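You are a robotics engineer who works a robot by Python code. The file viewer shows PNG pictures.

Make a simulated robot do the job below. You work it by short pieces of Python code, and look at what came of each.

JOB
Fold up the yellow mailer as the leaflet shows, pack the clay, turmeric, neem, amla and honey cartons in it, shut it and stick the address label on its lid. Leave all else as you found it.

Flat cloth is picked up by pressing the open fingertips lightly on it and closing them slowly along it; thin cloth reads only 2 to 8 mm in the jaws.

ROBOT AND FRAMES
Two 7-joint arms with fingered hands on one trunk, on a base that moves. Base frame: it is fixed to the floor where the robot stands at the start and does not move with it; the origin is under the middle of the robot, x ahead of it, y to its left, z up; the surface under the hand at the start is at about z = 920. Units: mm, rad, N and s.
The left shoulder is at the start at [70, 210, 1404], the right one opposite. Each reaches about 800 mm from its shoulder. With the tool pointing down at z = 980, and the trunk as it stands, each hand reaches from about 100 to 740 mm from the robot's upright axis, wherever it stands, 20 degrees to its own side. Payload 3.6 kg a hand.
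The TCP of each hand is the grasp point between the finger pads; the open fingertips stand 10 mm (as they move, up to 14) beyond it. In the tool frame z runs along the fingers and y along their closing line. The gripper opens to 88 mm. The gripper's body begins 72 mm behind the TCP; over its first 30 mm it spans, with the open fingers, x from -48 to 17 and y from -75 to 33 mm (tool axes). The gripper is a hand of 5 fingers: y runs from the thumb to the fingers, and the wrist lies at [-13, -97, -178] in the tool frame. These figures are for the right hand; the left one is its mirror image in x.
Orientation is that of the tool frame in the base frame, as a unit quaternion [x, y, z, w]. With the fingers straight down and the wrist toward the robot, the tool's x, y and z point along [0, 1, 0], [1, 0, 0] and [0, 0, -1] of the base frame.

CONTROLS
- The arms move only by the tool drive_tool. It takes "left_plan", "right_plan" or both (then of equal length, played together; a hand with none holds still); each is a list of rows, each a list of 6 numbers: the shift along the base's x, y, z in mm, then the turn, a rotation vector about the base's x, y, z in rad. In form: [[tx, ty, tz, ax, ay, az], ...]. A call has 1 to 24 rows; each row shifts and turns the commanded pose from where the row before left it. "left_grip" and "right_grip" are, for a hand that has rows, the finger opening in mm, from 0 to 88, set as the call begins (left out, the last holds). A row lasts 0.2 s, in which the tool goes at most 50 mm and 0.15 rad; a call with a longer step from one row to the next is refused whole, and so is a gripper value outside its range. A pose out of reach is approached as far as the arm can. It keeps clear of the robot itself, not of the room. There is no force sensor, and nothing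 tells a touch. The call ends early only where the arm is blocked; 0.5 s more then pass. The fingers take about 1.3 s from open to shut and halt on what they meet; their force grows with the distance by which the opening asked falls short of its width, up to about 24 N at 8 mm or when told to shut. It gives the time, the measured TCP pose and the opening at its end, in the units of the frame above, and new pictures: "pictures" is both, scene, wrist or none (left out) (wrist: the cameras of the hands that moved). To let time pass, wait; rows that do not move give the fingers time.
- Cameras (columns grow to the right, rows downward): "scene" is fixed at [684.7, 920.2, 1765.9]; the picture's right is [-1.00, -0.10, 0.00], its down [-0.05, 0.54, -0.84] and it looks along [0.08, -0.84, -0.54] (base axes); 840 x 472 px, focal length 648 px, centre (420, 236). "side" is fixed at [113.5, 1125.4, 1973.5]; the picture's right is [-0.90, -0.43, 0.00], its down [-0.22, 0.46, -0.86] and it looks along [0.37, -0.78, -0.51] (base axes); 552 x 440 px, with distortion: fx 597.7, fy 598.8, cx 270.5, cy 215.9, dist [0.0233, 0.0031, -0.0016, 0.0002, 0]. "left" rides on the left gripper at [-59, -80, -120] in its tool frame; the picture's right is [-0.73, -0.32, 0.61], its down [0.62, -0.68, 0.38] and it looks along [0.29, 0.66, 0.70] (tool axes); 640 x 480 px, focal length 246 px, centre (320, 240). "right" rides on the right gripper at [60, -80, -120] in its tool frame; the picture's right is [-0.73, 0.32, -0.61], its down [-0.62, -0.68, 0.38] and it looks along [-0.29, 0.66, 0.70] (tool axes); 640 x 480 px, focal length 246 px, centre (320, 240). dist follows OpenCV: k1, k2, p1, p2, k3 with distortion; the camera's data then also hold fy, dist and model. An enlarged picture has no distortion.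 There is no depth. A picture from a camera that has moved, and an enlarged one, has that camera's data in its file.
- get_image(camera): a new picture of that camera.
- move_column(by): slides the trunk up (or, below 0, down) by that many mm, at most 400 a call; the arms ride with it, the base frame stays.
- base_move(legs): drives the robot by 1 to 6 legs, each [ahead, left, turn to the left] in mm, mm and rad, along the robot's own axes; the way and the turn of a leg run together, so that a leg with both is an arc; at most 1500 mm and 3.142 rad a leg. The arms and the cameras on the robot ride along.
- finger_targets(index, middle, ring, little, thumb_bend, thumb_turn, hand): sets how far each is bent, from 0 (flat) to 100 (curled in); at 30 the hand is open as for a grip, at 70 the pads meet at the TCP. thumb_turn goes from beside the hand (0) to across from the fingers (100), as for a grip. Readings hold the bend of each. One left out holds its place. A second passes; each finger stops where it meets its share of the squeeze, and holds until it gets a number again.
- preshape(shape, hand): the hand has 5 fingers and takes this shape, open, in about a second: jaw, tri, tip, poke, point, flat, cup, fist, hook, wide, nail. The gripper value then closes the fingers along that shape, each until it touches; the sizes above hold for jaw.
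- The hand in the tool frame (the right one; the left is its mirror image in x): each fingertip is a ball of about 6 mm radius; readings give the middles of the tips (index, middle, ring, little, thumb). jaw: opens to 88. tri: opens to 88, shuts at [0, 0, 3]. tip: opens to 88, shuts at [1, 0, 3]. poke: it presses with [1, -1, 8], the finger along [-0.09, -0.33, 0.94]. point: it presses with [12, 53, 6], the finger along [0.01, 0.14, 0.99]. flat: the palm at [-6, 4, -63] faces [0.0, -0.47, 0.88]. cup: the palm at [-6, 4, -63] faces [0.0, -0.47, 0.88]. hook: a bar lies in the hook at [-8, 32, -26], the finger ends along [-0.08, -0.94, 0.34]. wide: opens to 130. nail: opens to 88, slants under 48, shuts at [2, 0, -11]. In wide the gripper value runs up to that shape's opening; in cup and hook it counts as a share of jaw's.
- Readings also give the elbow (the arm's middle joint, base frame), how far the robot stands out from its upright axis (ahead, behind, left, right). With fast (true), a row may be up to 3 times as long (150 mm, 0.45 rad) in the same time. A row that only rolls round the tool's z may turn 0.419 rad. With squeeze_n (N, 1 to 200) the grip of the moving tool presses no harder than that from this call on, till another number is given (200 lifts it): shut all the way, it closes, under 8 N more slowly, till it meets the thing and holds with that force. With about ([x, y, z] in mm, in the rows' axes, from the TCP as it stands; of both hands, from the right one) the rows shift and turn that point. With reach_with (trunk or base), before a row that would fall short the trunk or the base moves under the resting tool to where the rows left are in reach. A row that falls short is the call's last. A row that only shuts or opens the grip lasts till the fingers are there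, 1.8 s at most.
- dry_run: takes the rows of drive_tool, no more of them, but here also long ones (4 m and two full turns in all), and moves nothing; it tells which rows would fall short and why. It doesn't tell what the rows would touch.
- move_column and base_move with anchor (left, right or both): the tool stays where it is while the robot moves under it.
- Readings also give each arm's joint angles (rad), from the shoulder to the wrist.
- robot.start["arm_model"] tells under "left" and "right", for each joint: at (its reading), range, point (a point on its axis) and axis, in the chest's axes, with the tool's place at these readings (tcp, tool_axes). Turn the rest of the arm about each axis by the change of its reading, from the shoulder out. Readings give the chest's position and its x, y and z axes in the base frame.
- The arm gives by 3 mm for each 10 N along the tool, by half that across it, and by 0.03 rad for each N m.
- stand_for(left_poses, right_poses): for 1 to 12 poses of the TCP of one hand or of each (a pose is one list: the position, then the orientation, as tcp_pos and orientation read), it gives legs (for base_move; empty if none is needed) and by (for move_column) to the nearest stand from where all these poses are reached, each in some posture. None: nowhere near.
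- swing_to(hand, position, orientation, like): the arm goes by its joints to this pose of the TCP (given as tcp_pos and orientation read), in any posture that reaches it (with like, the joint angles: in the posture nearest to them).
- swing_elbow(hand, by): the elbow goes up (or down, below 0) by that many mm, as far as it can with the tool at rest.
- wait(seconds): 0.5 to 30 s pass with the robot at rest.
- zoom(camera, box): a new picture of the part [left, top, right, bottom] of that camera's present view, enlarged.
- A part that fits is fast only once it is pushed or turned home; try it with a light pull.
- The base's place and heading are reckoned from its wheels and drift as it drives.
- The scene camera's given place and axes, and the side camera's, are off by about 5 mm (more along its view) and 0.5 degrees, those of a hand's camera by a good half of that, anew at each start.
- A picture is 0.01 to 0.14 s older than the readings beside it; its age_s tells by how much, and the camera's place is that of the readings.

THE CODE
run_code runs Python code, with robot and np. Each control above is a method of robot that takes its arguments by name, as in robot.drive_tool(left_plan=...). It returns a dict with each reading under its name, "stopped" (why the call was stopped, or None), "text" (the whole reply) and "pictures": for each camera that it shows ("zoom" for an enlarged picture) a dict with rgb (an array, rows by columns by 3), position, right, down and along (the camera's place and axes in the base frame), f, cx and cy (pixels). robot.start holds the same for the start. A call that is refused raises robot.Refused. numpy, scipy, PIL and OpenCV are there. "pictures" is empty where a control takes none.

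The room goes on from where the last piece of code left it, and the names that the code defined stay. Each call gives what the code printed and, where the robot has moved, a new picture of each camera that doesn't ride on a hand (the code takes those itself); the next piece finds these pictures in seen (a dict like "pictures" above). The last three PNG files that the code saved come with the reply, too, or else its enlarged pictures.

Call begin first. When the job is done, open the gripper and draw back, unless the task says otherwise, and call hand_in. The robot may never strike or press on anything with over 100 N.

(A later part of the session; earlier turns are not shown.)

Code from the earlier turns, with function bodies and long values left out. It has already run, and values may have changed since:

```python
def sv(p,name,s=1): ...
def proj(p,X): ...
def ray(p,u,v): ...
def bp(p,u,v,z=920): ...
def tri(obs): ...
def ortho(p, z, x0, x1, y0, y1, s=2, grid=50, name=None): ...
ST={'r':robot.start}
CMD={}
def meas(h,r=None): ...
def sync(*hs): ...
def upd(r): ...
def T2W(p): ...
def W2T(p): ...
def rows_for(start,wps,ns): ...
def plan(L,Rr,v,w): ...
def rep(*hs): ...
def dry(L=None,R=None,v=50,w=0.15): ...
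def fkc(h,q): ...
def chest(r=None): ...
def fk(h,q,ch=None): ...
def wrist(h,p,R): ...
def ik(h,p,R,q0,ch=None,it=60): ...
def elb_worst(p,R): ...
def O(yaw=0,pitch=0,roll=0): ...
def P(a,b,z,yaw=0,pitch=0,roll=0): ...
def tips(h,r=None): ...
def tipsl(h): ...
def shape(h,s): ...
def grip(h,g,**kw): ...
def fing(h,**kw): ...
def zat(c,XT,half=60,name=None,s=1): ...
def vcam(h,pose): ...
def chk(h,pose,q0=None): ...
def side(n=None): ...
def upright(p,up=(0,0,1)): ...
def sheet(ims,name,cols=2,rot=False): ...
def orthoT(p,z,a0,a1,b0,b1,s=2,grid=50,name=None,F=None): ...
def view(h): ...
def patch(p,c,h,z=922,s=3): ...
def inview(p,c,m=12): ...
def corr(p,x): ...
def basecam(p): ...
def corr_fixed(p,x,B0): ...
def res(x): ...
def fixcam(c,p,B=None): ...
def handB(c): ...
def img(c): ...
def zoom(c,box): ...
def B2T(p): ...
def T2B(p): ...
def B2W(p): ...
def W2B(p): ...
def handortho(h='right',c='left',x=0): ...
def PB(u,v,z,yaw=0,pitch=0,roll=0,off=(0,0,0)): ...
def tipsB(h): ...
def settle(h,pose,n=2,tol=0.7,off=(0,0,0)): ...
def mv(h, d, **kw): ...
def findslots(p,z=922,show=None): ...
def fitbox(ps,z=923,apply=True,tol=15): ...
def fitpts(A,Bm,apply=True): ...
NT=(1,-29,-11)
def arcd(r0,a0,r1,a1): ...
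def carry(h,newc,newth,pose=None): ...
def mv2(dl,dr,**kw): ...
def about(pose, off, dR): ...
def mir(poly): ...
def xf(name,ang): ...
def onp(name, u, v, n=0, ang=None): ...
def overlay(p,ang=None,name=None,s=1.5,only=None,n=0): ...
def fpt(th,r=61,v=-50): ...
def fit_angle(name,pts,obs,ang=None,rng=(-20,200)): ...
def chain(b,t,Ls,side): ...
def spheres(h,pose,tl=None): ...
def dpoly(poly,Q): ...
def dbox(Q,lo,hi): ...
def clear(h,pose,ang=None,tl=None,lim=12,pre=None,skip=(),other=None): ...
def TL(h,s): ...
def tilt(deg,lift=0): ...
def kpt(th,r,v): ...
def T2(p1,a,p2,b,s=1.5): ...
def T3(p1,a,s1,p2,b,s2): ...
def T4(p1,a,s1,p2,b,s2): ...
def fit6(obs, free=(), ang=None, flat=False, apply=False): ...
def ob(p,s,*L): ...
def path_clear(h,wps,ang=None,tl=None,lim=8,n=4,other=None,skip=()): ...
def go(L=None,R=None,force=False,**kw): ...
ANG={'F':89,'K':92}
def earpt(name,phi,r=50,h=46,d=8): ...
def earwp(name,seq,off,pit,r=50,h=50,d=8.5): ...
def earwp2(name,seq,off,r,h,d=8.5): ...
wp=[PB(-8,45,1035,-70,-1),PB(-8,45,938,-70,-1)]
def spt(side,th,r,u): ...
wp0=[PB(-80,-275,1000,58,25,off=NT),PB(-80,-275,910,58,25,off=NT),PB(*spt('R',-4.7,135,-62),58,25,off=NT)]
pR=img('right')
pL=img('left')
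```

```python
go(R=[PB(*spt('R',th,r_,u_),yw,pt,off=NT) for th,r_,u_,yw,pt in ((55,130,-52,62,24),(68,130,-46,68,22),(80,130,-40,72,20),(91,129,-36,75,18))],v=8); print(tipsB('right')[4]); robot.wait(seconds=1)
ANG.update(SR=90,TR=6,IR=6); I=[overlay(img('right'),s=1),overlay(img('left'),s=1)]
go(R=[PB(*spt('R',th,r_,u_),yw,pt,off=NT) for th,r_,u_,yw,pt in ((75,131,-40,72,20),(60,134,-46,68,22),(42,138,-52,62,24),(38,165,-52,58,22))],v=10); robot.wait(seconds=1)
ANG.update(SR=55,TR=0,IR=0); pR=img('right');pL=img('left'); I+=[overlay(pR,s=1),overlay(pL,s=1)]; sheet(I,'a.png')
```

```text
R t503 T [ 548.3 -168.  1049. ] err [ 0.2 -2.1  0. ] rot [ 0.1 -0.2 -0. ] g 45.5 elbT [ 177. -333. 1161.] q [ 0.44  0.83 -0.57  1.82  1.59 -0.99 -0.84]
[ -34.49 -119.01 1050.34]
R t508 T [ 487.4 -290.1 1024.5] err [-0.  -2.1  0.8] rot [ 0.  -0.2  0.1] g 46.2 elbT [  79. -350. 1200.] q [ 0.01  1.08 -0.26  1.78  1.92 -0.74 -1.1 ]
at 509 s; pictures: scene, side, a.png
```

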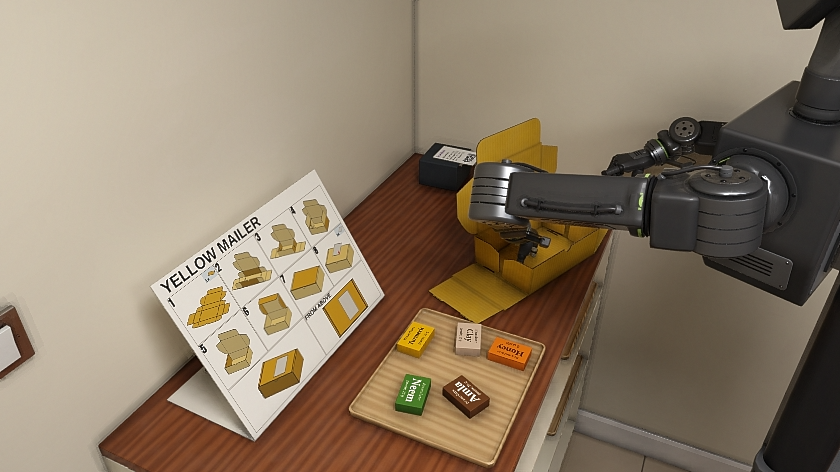

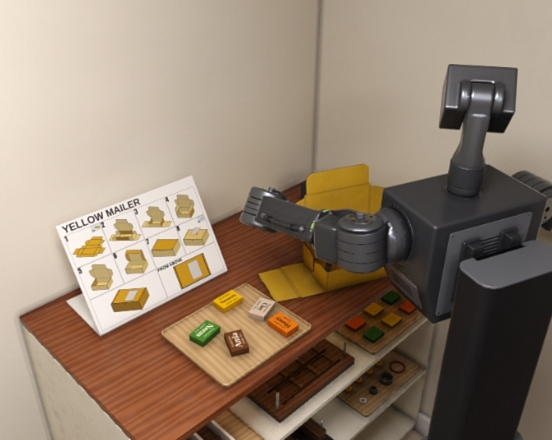

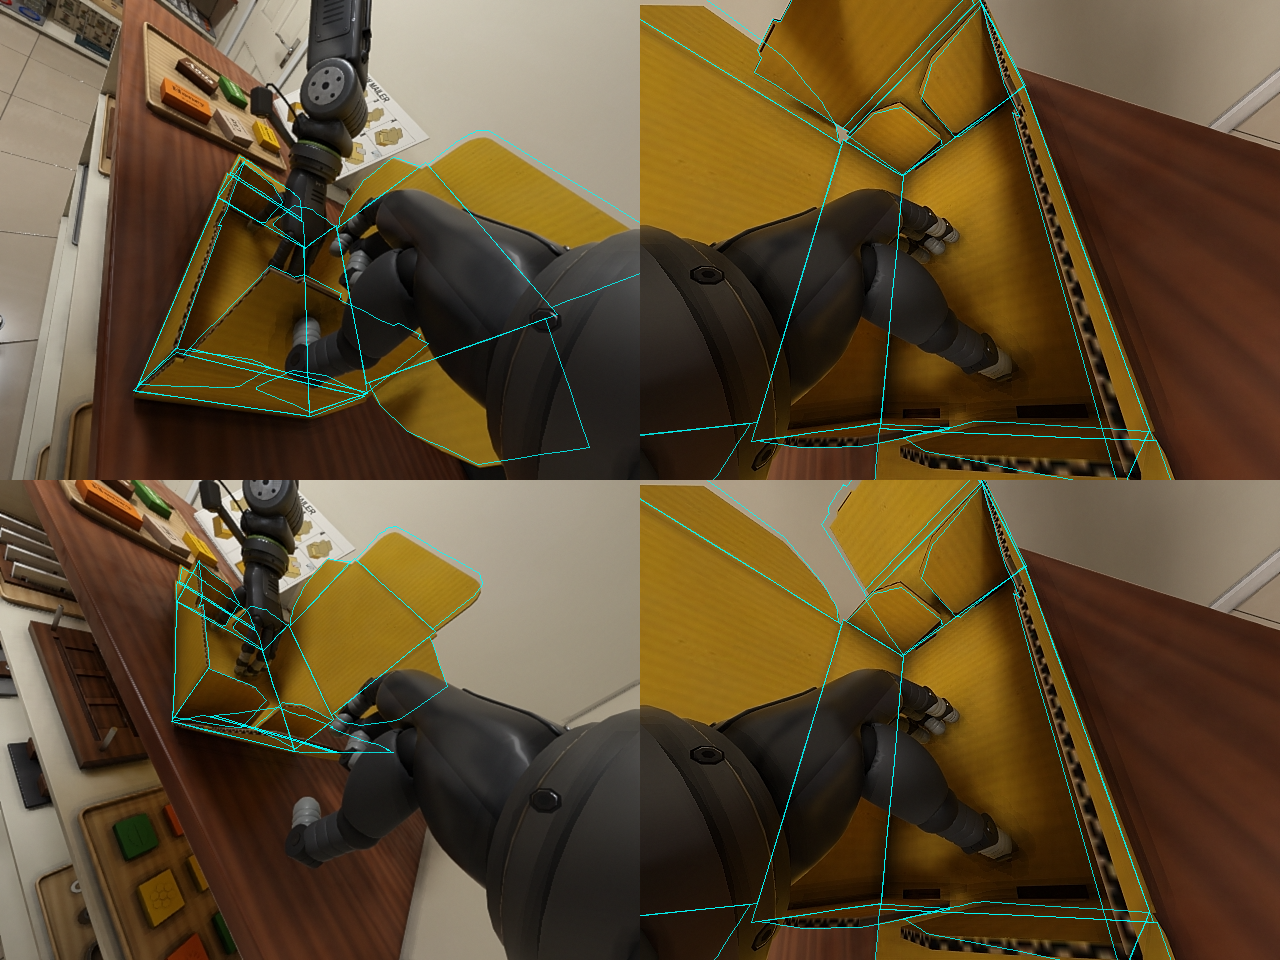

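```python
ANG.update(SR=52)
def wallpt(side,S,beta,rho,u,d=7.5):
    sg=1 if side=='L' else -1; a=dict(ANG); a.update({'S'+side:S,'T'+side:beta/2,'I'+side:beta/2})
    return onp('I'+side,u,sg*(195.5+rho),-d,a),a
def rollpose(side,h,S,beta,rho,op,pit,yawabs=90,u=-16,d=7.5):
    sg=1 if side=='L' else -1; p,a=wallpt(side,S,beta,rho,u,d)
    return PB(*p,-sg*yawabs,pit,off=TL(h,op)[0]),a
mv('right',[-10,-8,5],quiet=True)
go(R=PB(-70,-262,1035,45,10,off=(5,35,3)),quiet=True) if False else None
SEQ=[(42,0,54,58,8,45),(52,0,54,58,10,48),(65,4,54,58,13,58),(78,8,54,58,16,72),(90,12,54,58,19,86),(90,30,54,58,19,90),(90,50,53,58,19,90),(90,70,52,58,19,90),(90,90,52,58,19,90),(90,105,52,57,14,90),(90,120,52,52,8,90),(90,135,52,46,5,90),(90,150,52,36,3,90),(90,165,52,24,0,90),(90,180,52,11,-4,90)]
q=ST['r']['right_joint angles']
for s_ in SEQ:
    ps,a=rollpose('R','right',*s_); th=W2B(ps[0]+ps[1].apply(TL('right',s_[3])[4])); q,e,pts=ik('right',*ps,q)
    print(s_[:2],'thumb w,z',round(th[1]+118.5,1),round(th[2]-921.5,1),clear('right',ps,a,tl=TL('right',s_[3]),lim=5,other=(CMD['left'],)),'| e%.0f'%e,q.round(1),W2T(pts[3]).round(0),W2T(pts[5]).round(0))
```

```text
(42, 0) thumb w,z -154.8 73.0 IR:mid2=-7 | e0 [ 0.1  1.2 -0.5  1.9  1.5 -0.6 -0.5] [  84. -369. 1236.] [ 368. -368. 1164.]
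(52, 0) thumb w,z -141.0 87.2 IR:mid2=-6 | e0 [ 0.2  1.2 -0.5  1.9  1.5 -0.6 -0.5] [  87. -369. 1235.] [ 373. -362. 1175.]
(65, 4) thumb w,z -119.0 102.6 IR:idx2=-8 | e0 [ 0.3  1.1 -0.5  1.8  1.7 -0.8 -0.8] [ 104. -365. 1221.] [ 394. -364. 1185.]
(78, 8) thumb w,z -92.2 110.2 IR:idx2=-7 | e0 [ 0.4  1.  -0.5  1.7  1.8 -1.  -1. ] [ 140. -355. 1197.] [ 433. -368. 1187.]
(90, 12) thumb w,z -61.7 109.3 IR:idx2=-1 | e0 [ 0.5  0.9 -0.6  1.5  1.9 -1.2 -1.2] [ 188. -340. 1179.] [ 480. -366. 1181.]
(90, 30) thumb w,z -43.8 105.2 IR:midT=-1 | e0 [ 0.6  0.8 -0.6  1.5  1.9 -1.3 -1.3] [ 207. -332. 1175.] [ 499. -354. 1176.]
(90, 50) thumb w,z -27.4 94.1 IR:midT=-1 | e0 [ 0.6  0.8 -0.6  1.5  1.8 -1.2 -1.3] [ 213. -325. 1168.] [ 505. -339. 1165.]
(90, 70) thumb w,z -15.8 78.5 IR:midT=-1 | e0 [ 0.6  0.7 -0.7  1.5  1.8 -1.2 -1.3] [ 217. -318. 1161.] [ 510. -328. 1150.]
(90, 90) thumb w,z -9.2 60.4 SR:thumbT=1 TR:thumb2=5 IR:midT=-0 | e0 [ 0.6  0.7 -0.7  1.4  1.8 -1.2 -1.3] [ 221. -311. 1154.] [ 512. -322. 1132.]
(90, 105) thumb w,z -9.1 52.1 SR:thumbT=1 IR:midT=-0 | e0 [ 0.6  0.7 -0.7  1.4  1.7 -1.2 -1.3] [ 226. -312. 1156.] [ 518. -310. 1133.]
(90, 120) thumb w,z -8.4 45.7 SR:thumbT=0 IR:midT=-0 | e0 [ 0.6  0.7 -0.8  1.5  1.6 -1.2 -1.2] [ 232. -312. 1160.] [ 524. -296. 1136.]
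(90, 135) thumb w,z -9.2 36.7 SR:thumbT=1 IR:idxT=0 | e0 [ 0.6  0.7 -0.8  1.4  1.6 -1.2 -1.2] [ 235. -311. 1160.] [ 526. -291. 1131.]
(90, 150) thumb w,z -8.9 28.4 SR:thumbT=1 IR:idxT=-0 | e0 [ 0.6  0.7 -0.8  1.4  1.5 -1.2 -1.2] [ 236. -310. 1160.] [ 526. -290. 1126.]
(90, 165) thumb w,z -8.8 22.9 SR:thumbT=1 IR:idxT=-0 | e0 [ 0.7  0.7 -0.8  1.4  1.5 -1.2 -1.1] [ 238. -311. 1161.] [ 528. -286. 1125.]
(90, 180) thumb w,z -9.2 19.8 eFR:idxT=-4 eKR:ringT=-4 SR:thumbT=1 IR:idxT=0 | e0 [ 0.7  0.7 -0.9  1.4  1.4 -1.2 -1.1] [ 241. -312. 1164.] [ 530. -281. 1127.]
at 509 s; pictures: scene, side
```

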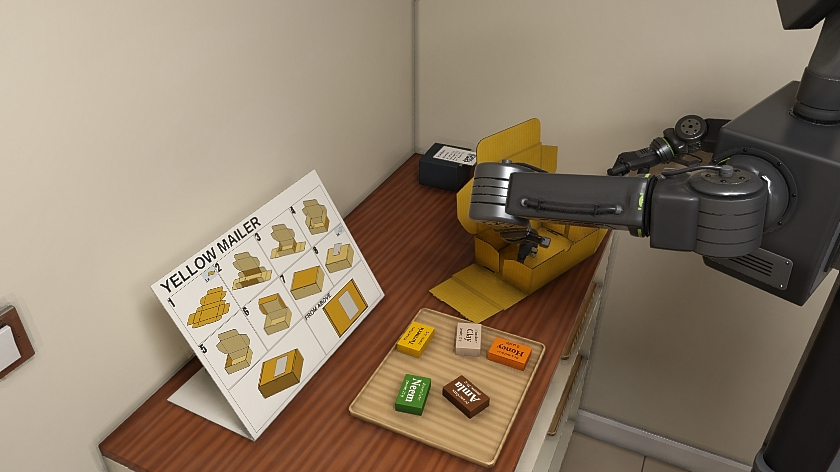

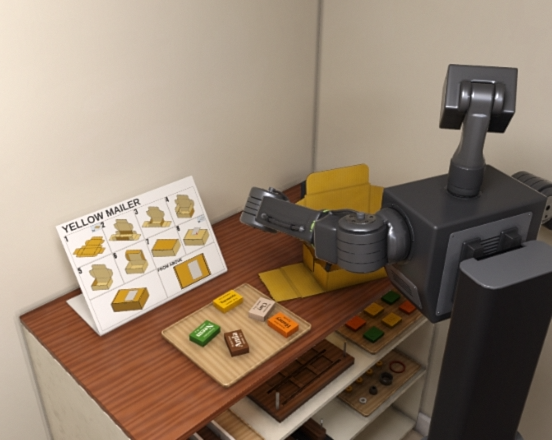

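```python
mv('right',[0,0,15],quiet=True)
ps,_=rollpose('R','right',36,0,62,58,8,42); ps_up=(ps[0]+[0,0,55],ps[1])
go(R=ps_up); shape('right','jaw'); grip('right',58); upd(robot.wait(seconds=0.6)); print(tipsl('right'))
path_clear('right',[ps]); go(R=ps,v=15)
go(R=[rollpose('R','right',*s_)[0] for s_ in SEQ[:5]],v=10,w=0.1)
ANG.update(SR=90,TR=6,IR=6); I=[overlay(img('right'),s=1),overlay(img('left'),s=1)]
go(R=[rollpose('R','right',*s_)[0] for s_ in SEQ[5:9]],v=7); rep('left'); print(tipsB('right'))
ANG.update(SR=90,TR=45,IR=45); I+=[overlay(img('right'),s=1),overlay(img('left'),s=1)]; sheet(I,'a.png')
```

```text
R t512 T [ 468.6 -324.1 1049.5] err [-0.2 -1.3 -0.2] rot [ 0.1 -0.3 -0.2] g 46.2 elbT [  68. -382. 1275.] q [ 0.05  1.35 -0.35  1.96  1.5  -0.63 -0.36]
[[  4.9  34.8   3.1]
 [ -8.9  35.    2.9]
 [-23.3  36.1   0.6]
 [-34.7  33.9  -9.6]
 [ -0.6 -35.3   2.7]]
0  | e0.1 q[ 0.06  1.21 -0.41  1.84  1.45 -0.61 -0.46] elb[  76. -365. 1232.] wr[ 359. -374. 1157.]
R t517 T [ 466.5 -325.8  995.3] err [-2.3 -3.   0.6] rot [ 0.1 -0.3 -0.2] g 58.8 elbT [  74. -371. 1240.] q [ 0.04  1.23 -0.4   1.86  1.46 -0.59 -0.46]
R t520 T [ 535.5 -228.9 1042.5] err [-1.3 -1.7 -1.4] rot [-0.1  0.   0.1] g 58.6 elbT [ 185. -345. 1177.] q [ 0.52  0.85 -0.55  1.55  1.86 -1.23 -1.23]
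R t524 T [ 560.  -181.   995.4] err [ 0.4 -1.3  0.4] rot [ 0.1  0.1 -0. ] g 59.5 elbT [ 218. -317. 1159.] q [ 0.58  0.72 -0.72  1.44  1.83 -1.17 -1.32]
L t524 T [619.4 -53.7 932. ] err [-0.7 -1.   5.3] rot [-1.4 -0.5  0.1] g 78.5 elbT [ 581.  276. 1285.] q [ 1.4   0.32 -2.14  1.38  1.79 -0.3  -0.39]
[[ -15.04  -61.92 1003.82]
 [  -1.04  -61.59 1002.54]
 [  13.57  -62.2  1006.43]
 [  26.18  -66.42 1016.48]
 [ -10.78 -130.12  981.04]]
at 523 s; pictures: scene, side, a.png
```

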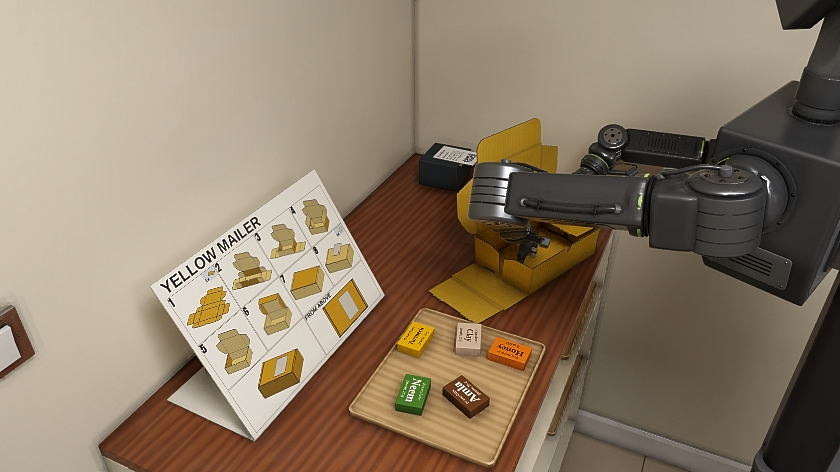

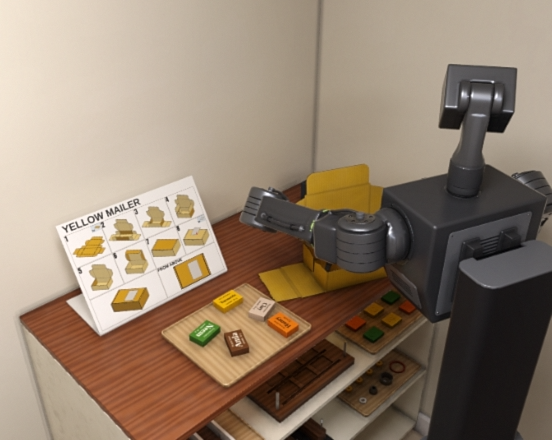

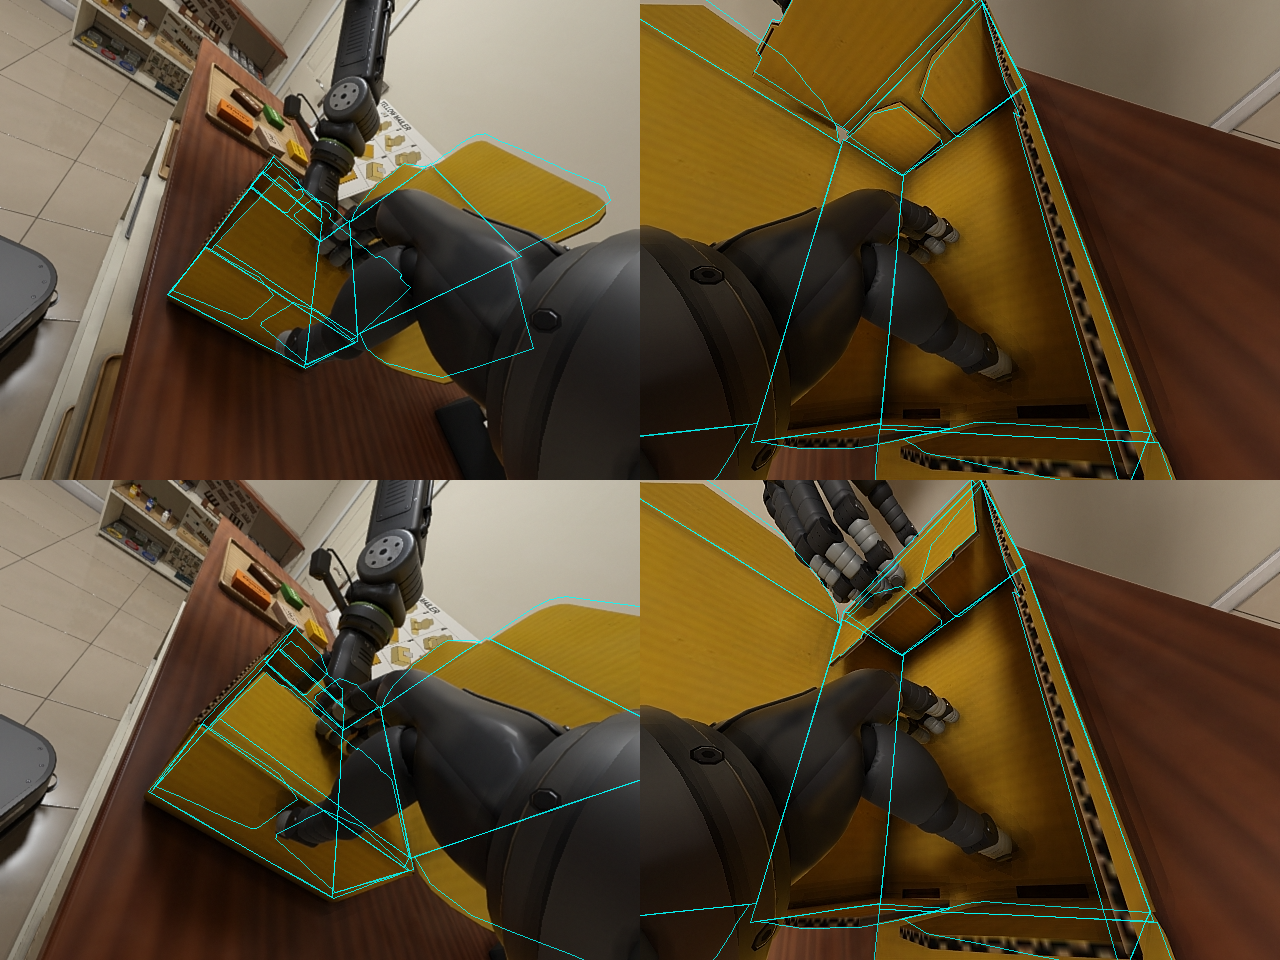

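```python
z0=zat('right',B2T([-74,-100,992]),70)
def rollstep(side,h,s_,v=5):
    ps,a=rollpose(side,h,*s_); k=h[0]
    op=s_[3]; cur=ST.get(h+'_op')
    kw={k+'g':op} if cur is None or abs(op-cur)>=3 else {}
    if kw: ST[h+'_op']=op
    go(**{k.upper():ps},v=v,**kw,quiet=True); ANG.update(a); sg=1 if side=='L' else -1
    t=tipsB(h); print(s_[1],'g',ST['r'][h+'_grip_width'],'idx w,z',round(118.5-sg*t[0,1],1),round(t[0,2]-921.5,1),'thumb',round(118.5-sg*t[4,1],1),round(t[4,2]-921.5,1),'err',(W2B(meas(h)[0])-W2B(CMD[h][0])).round(1))
ST['right_op']=58
I=[z0]
for s_ in SEQ[9:11]: rollstep('R','right',s_)
I.append(overlay(img('left'),s=1,only=['SR','TR','IR']))
for s_ in SEQ[11:13]: rollstep('R','right',s_)
I+=[overlay(img('right'),s=1,only=['SR','TR','IR']),overlay(img('left'),s=1,only=['SR','TR','IR'])]; sheet(I,'a.png')
```

```text
105 g 59.6 idx w,z 58.5 68.4 thumb -11.4 51.3 err [-0.7 -0.3  0.7]
120 g 41.8 idx w,z 44.5 54.4 thumb -8.2 47.8 err [-0.1 -5.1  1.8]
135 g 45.9 idx w,z 50.1 43.6 thumb -9.2 38.8 err [-1.   0.7  2.3]
150 g 33.5 idx w,z 35.8 30.1 thumb -7.4 28.9 err [-0.3 -1.1  0.3]
at 529 s; pictures: scene, side, a.png
```

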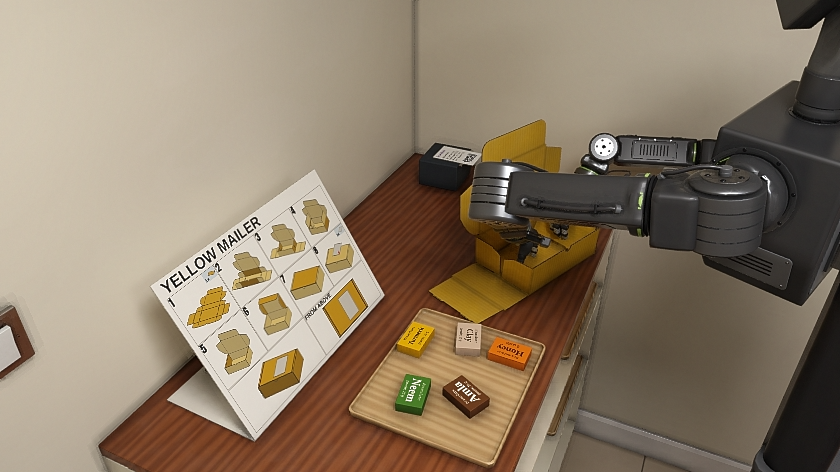

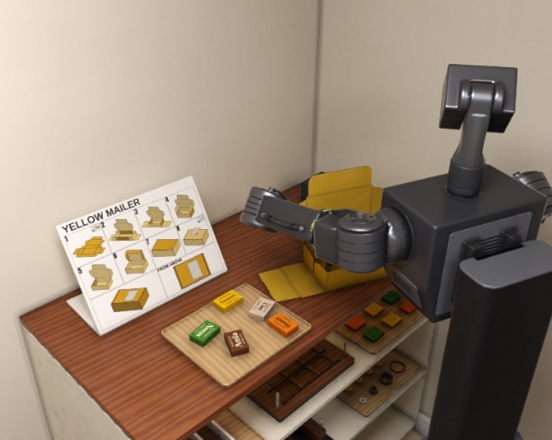

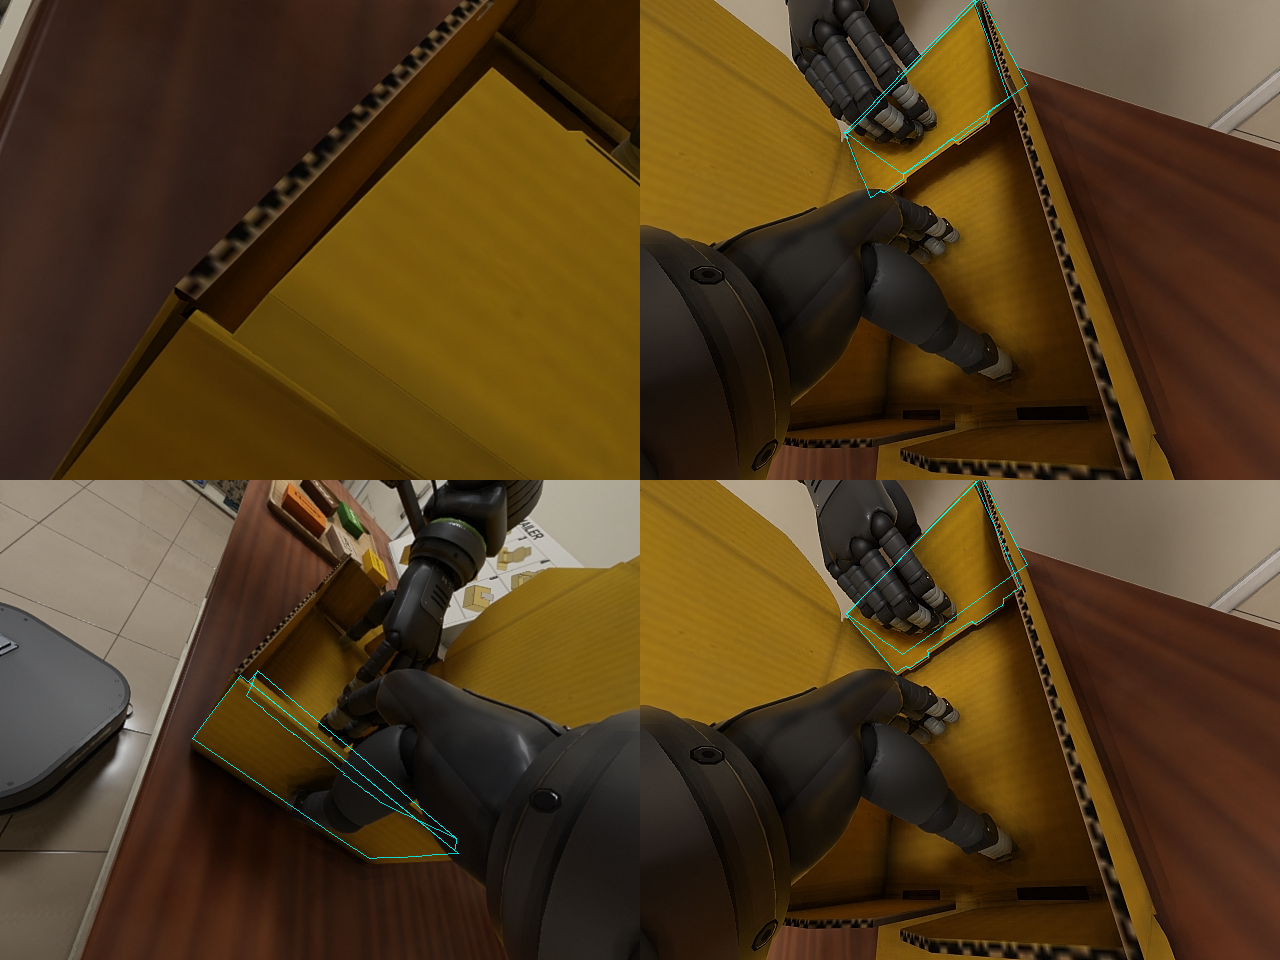

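```python
import inspect
rollstep('R','right',SEQ[13])
robot.wait(seconds=0.5)
a=zat('scene',B2T([0,-100,950]),70); b=img('right'); c=img('left'); d=zat('side',B2T([0,-100,950]),60)
sheet([a,b,c,d],'a.png')
print(ANG)
```

```text
165 g 24.5 idx w,z 26.1 26.1 thumb -7.2 27.5 err [-0.5 -1.1  3.5]
{'F': 89, 'K': 85, 'eFR': 97, 'eKR': 97, 'lid': 1, 'eFL': 92, 'eKL': 90, 'SR': 90, 'TR': 82.5, 'IR': 82.5}
at 530 s; pictures: scene, side, a.png
```

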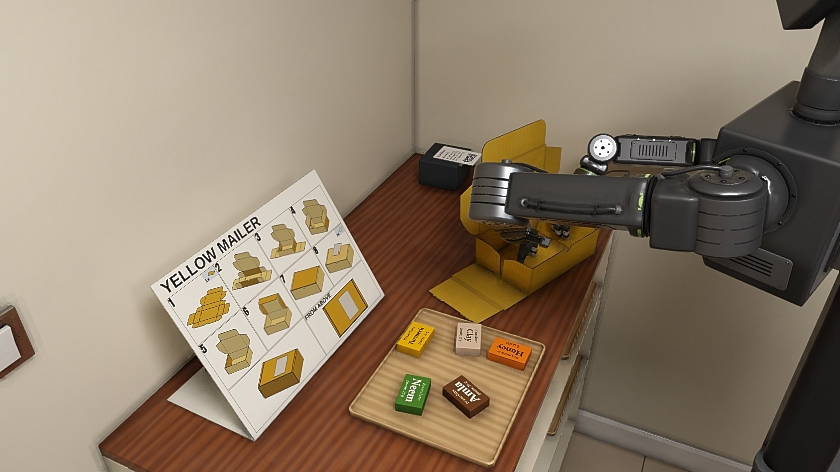

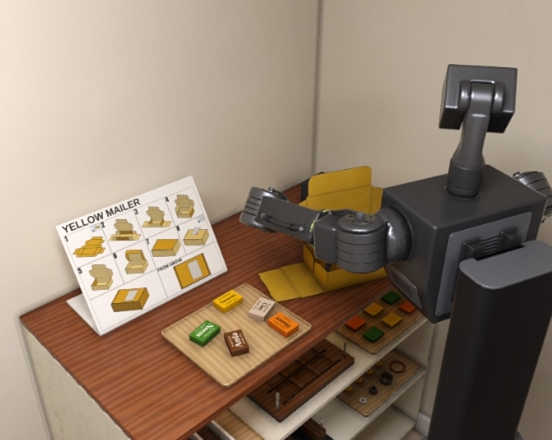

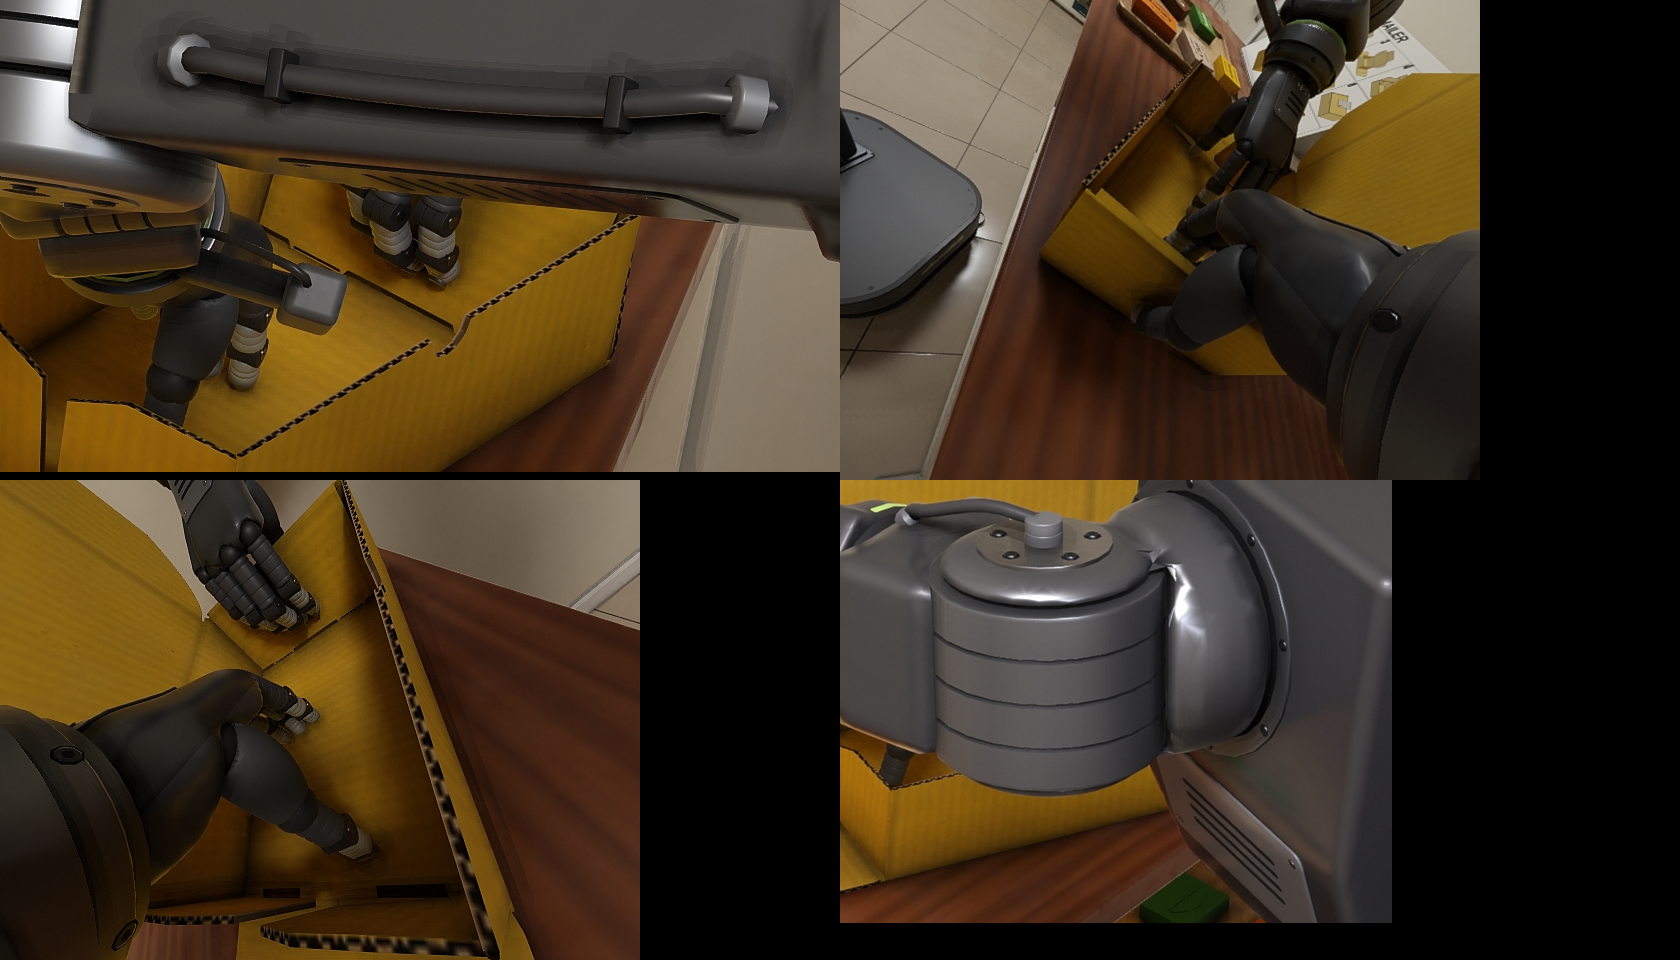

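```python
a=zat('left',B2T([0,-105,925]),70)
rollstep('R','right',SEQ[14],v=4)
robot.wait(seconds=0.6)
b=zat('left',B2T([0,-105,925]),70); c=zat('scene',B2T([0,-100,950]),70); d=img('right')
sheet([a,b,c,d],'a.png'); print(tipsB('right').round(1))
```

```text
180 g 22.7 idx w,z 23.0 24.8 thumb -8.6 27.0 err [-0.4  3.8  5.6]
[[ -16.1  -95.5  946.3]
 [  -2.3  -93.1  946. ]
 [  11.6  -94.1  948.5]
 [  24.4  -95.4  957.4]
 [ -11.5 -127.1  948.5]]
at 532 s; pictures: scene, side, a.png
```

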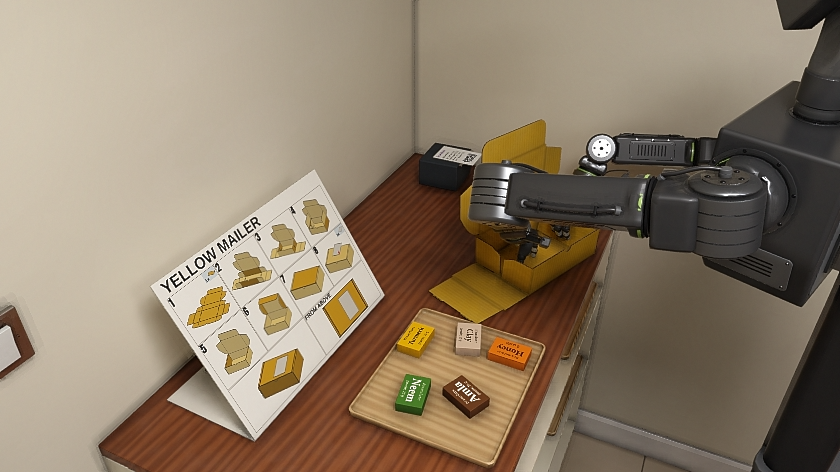

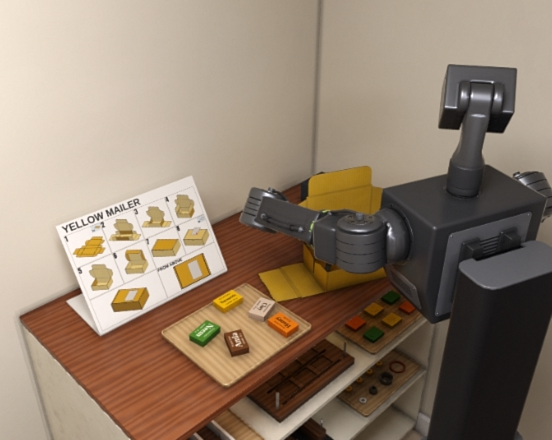

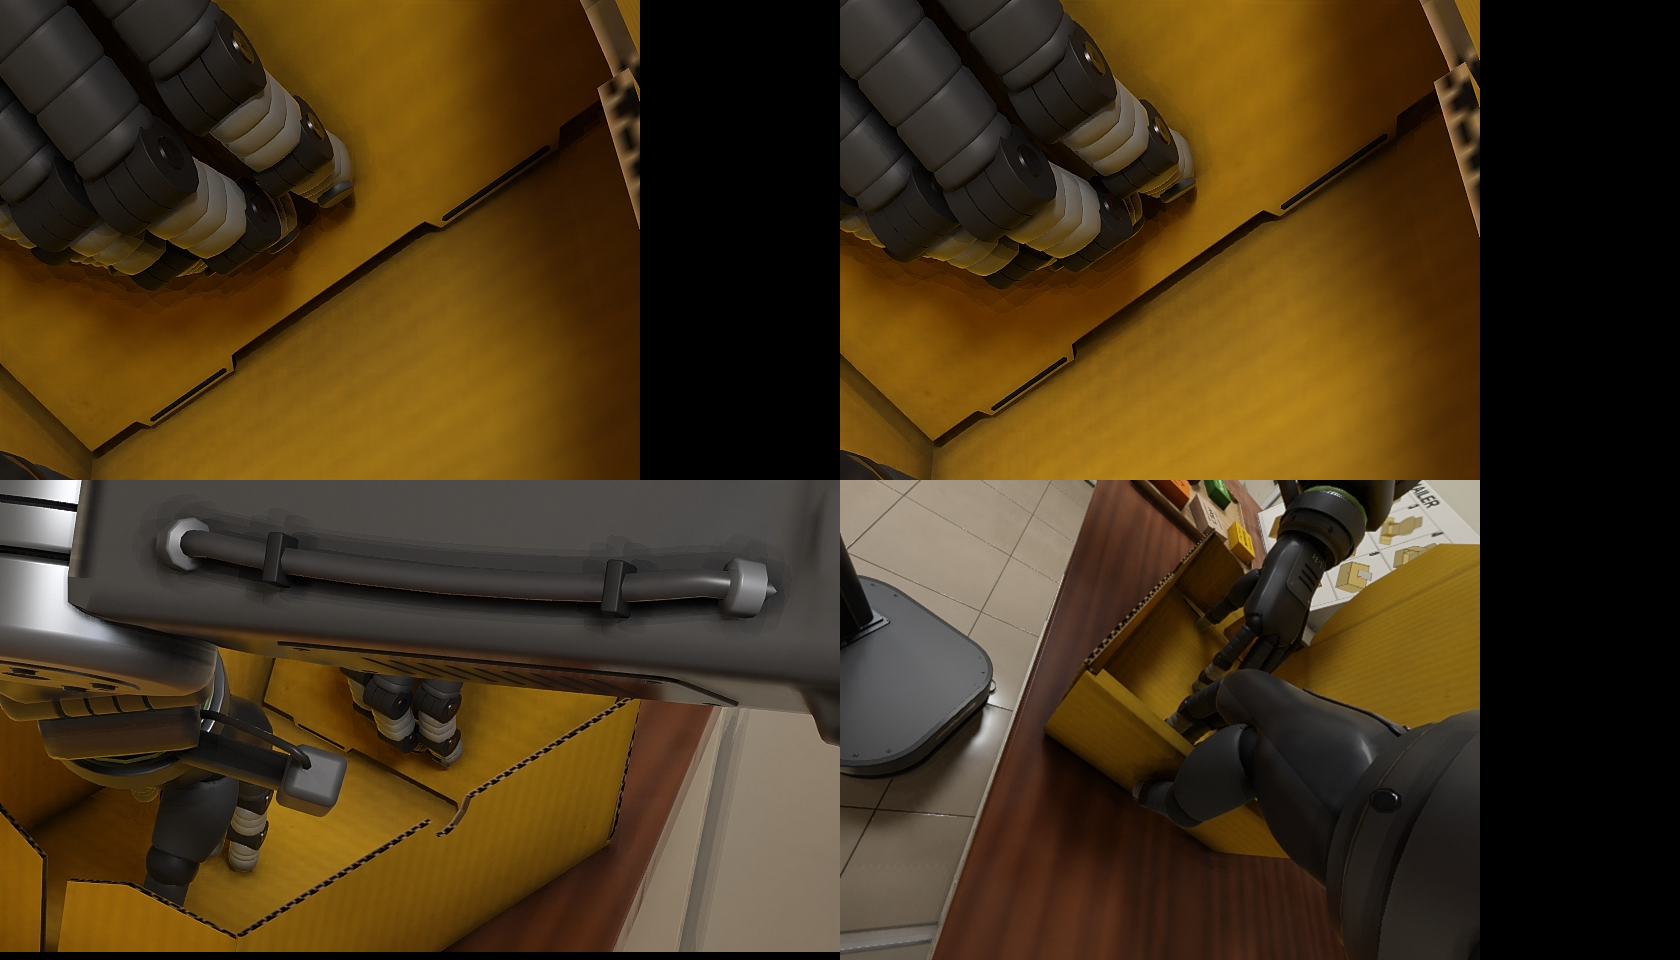

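```python
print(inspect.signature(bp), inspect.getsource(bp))
for px,py in [(312-160,410),(992-840,411),(1073-840,360),(1280-840,214),(1394-840,137),(933-840,443),(1075-840,345),(1263-840,212)]:
    print((px,py),[W2B(bp(b,px,py,z)).round(1) for z in (923,926)])
a=zat('left',B2T([40,-100,925]),22); c=zat('left',B2T([-40,-100,925]),25); d=zat('right',B2T([-30,-118,990]),80); e=zat('scene',B2T([0,-100,930]),40)
sheet([a,c,d,e],'a.png')
print(clear('right',meas('right'),lim=8,tl=tipsl('right')))
print(ST['r']['text'])
```

```text
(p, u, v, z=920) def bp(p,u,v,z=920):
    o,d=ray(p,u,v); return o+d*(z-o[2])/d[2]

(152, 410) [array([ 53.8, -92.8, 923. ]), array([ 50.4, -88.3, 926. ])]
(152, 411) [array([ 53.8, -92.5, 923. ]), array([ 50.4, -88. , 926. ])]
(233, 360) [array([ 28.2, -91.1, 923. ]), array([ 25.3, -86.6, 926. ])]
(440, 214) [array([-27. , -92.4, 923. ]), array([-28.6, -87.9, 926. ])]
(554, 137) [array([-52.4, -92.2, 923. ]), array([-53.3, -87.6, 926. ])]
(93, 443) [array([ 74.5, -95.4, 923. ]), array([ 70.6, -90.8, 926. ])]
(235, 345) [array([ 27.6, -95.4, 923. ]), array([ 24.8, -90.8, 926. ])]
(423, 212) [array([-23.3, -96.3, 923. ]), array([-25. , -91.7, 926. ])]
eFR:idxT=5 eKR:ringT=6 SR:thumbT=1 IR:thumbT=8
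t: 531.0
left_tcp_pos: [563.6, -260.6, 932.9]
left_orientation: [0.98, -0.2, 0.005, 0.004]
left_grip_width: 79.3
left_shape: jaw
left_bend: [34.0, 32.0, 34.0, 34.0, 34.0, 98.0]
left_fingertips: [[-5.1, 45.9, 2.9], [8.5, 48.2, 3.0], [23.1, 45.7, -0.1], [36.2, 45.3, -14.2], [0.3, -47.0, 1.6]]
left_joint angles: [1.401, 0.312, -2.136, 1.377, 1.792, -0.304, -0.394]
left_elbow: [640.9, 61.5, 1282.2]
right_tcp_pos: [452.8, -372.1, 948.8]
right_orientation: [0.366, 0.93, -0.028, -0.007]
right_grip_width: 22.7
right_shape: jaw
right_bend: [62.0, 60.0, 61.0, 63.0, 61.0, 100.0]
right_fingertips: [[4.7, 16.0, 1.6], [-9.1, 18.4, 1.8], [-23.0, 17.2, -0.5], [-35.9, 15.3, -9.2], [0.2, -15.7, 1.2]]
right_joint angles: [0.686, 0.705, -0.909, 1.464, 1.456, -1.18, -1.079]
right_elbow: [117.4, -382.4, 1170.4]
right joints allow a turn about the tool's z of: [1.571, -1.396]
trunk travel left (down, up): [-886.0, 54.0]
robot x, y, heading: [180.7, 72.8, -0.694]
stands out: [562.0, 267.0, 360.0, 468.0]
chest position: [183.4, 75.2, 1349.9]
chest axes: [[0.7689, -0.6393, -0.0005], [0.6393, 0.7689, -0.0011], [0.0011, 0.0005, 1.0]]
at 532 s; pictures: a.png
```

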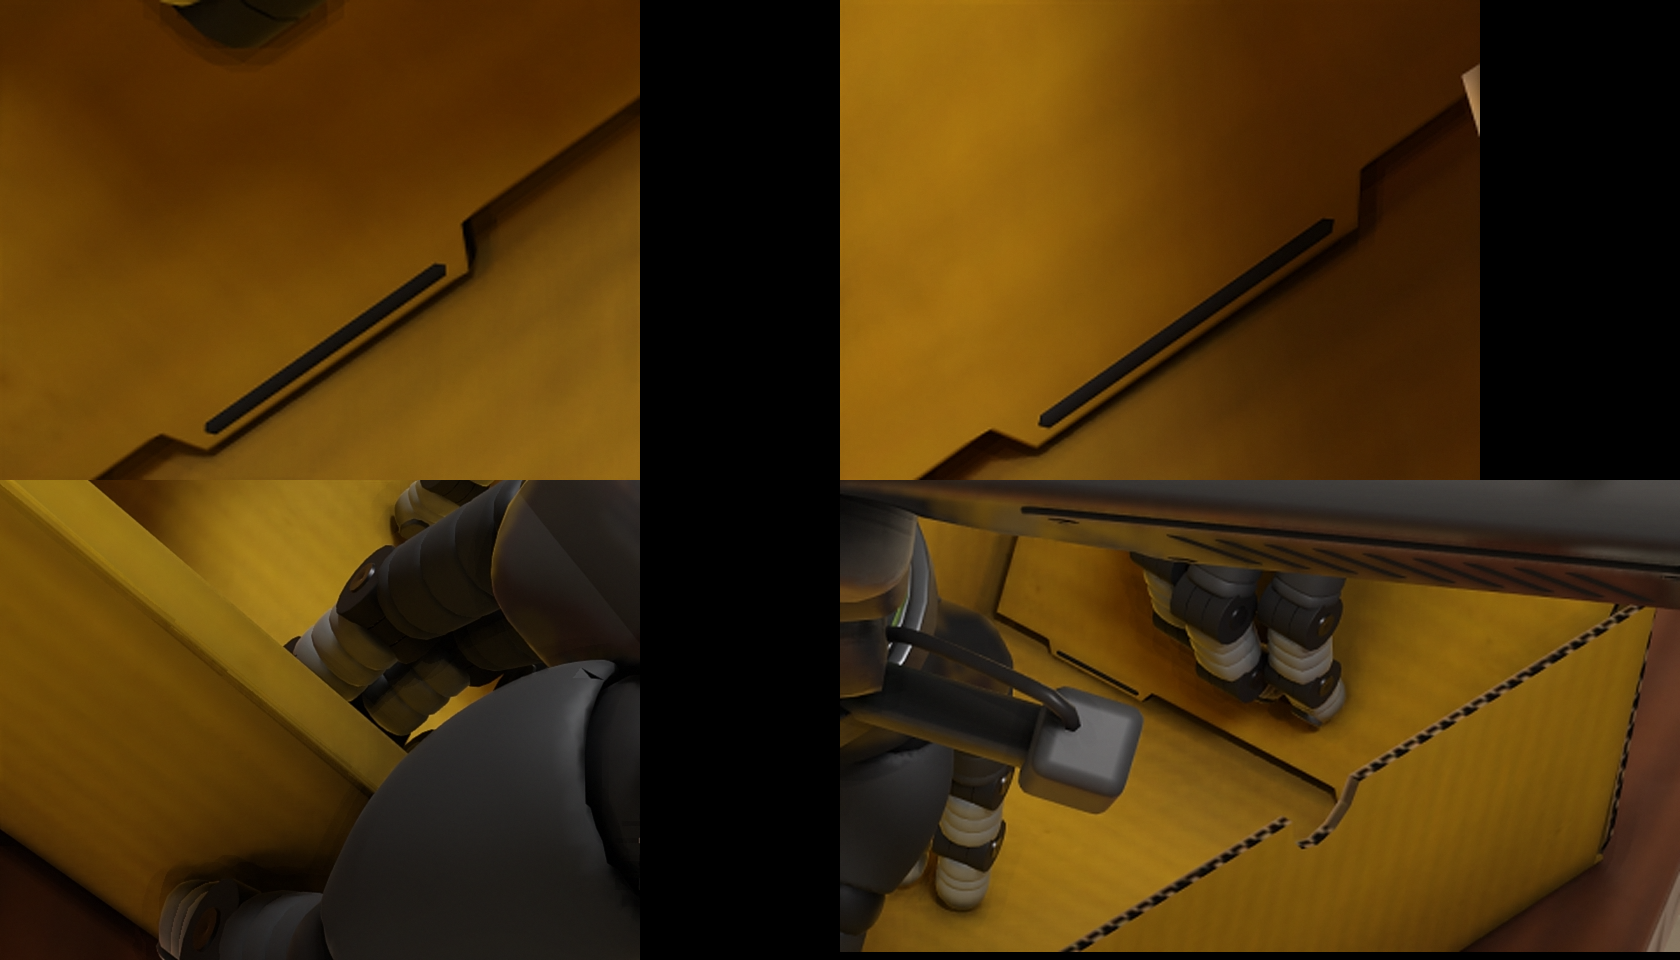

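```python
def st_(h,side):
    sg=1 if side=='L' else -1; t=tipsB(h)
    print('g',ST['r'][h+'_grip_width'],'idx w,z',round(118.5-sg*t[0,1],1),round(t[0,2]-921.5,1),'thumb',round(118.5-sg*t[4,1],1),round(t[4,2]-921.5,1),'err',(W2B(meas(h)[0])-W2B(CMD[h][0])).round(1))
mv('right',[0,3,5],v=2,quiet=True); st_('right','R')
mv('right',[0,0,3],v=1,quiet=True); upd(robot.wait(seconds=0.5)); st_('right','R')
b=zat('left',B2T([0,-105,925]),70); d=zat('right',B2T([-30,-118,990]),80)
sheet([b,d],'a.png')
```

```text
g 21.5 idx w,z 22.7 25.9 thumb -8.9 28.3 err [0.2 0.5 1.8]
g 18.6 idx w,z 20.3 24.7 thumb -7.6 26.0 err [-0.3 -1.6 -2.2]
at 535 s; pictures: scene, side, a.png
```

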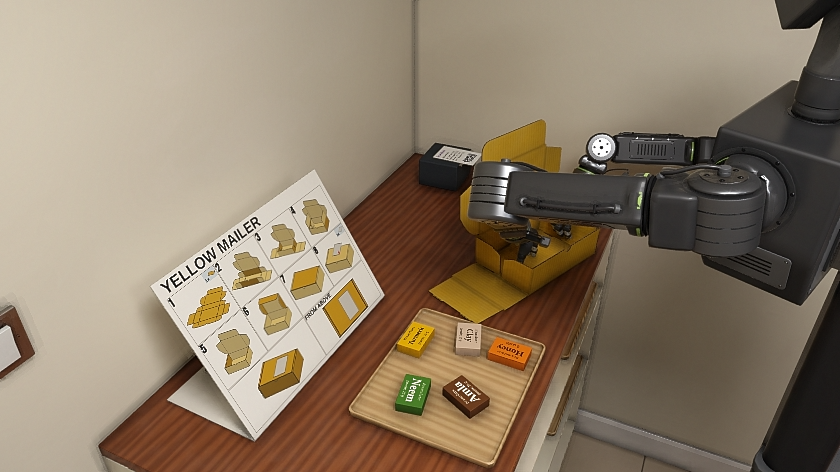

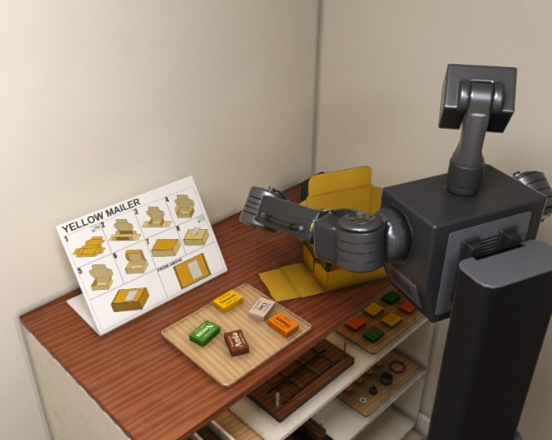

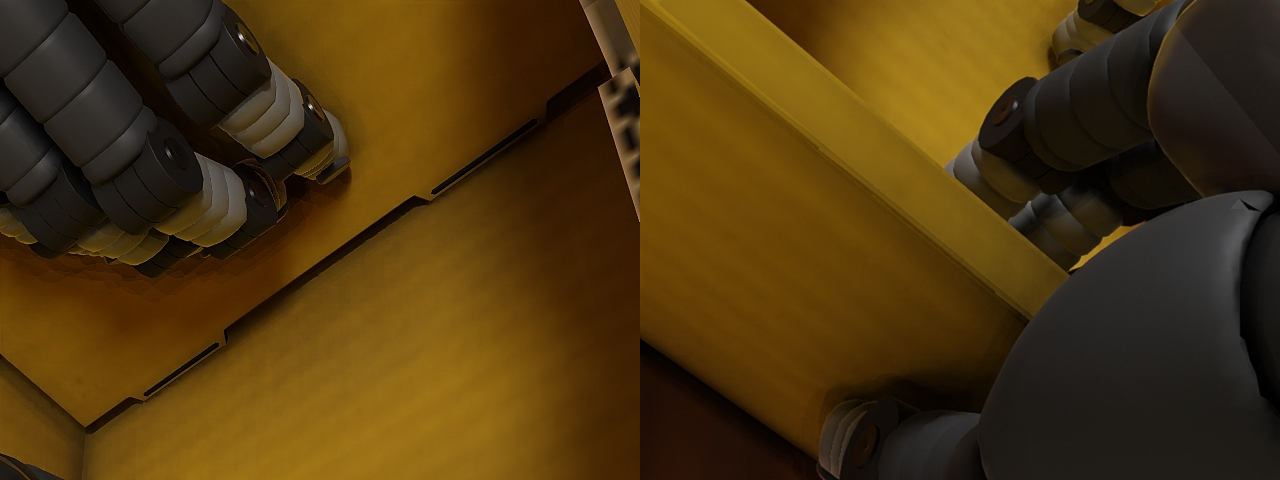

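```python
mv('right',[0,-1.5,1],v=0.5,quiet=True,rg=0); ST['right_op']=0
for i in range(2):
    upd(robot.wait(seconds=0.6)); st_('right','R')
b=zat('left',B2T([0,-105,925]),70); d=zat('right',B2T([-30,-118,990]),80)
sheet([b,d],'a.png')
```

```text
g 10.9 idx w,z 10.2 25.2 thumb -5.6 26.9 err [ 1.1 -2.5 -2.8]
g 10.8 idx w,z 10.2 25.1 thumb -5.6 26.8 err [ 1.1 -2.5 -2.9]
at 538 s; pictures: scene, side, a.png
```

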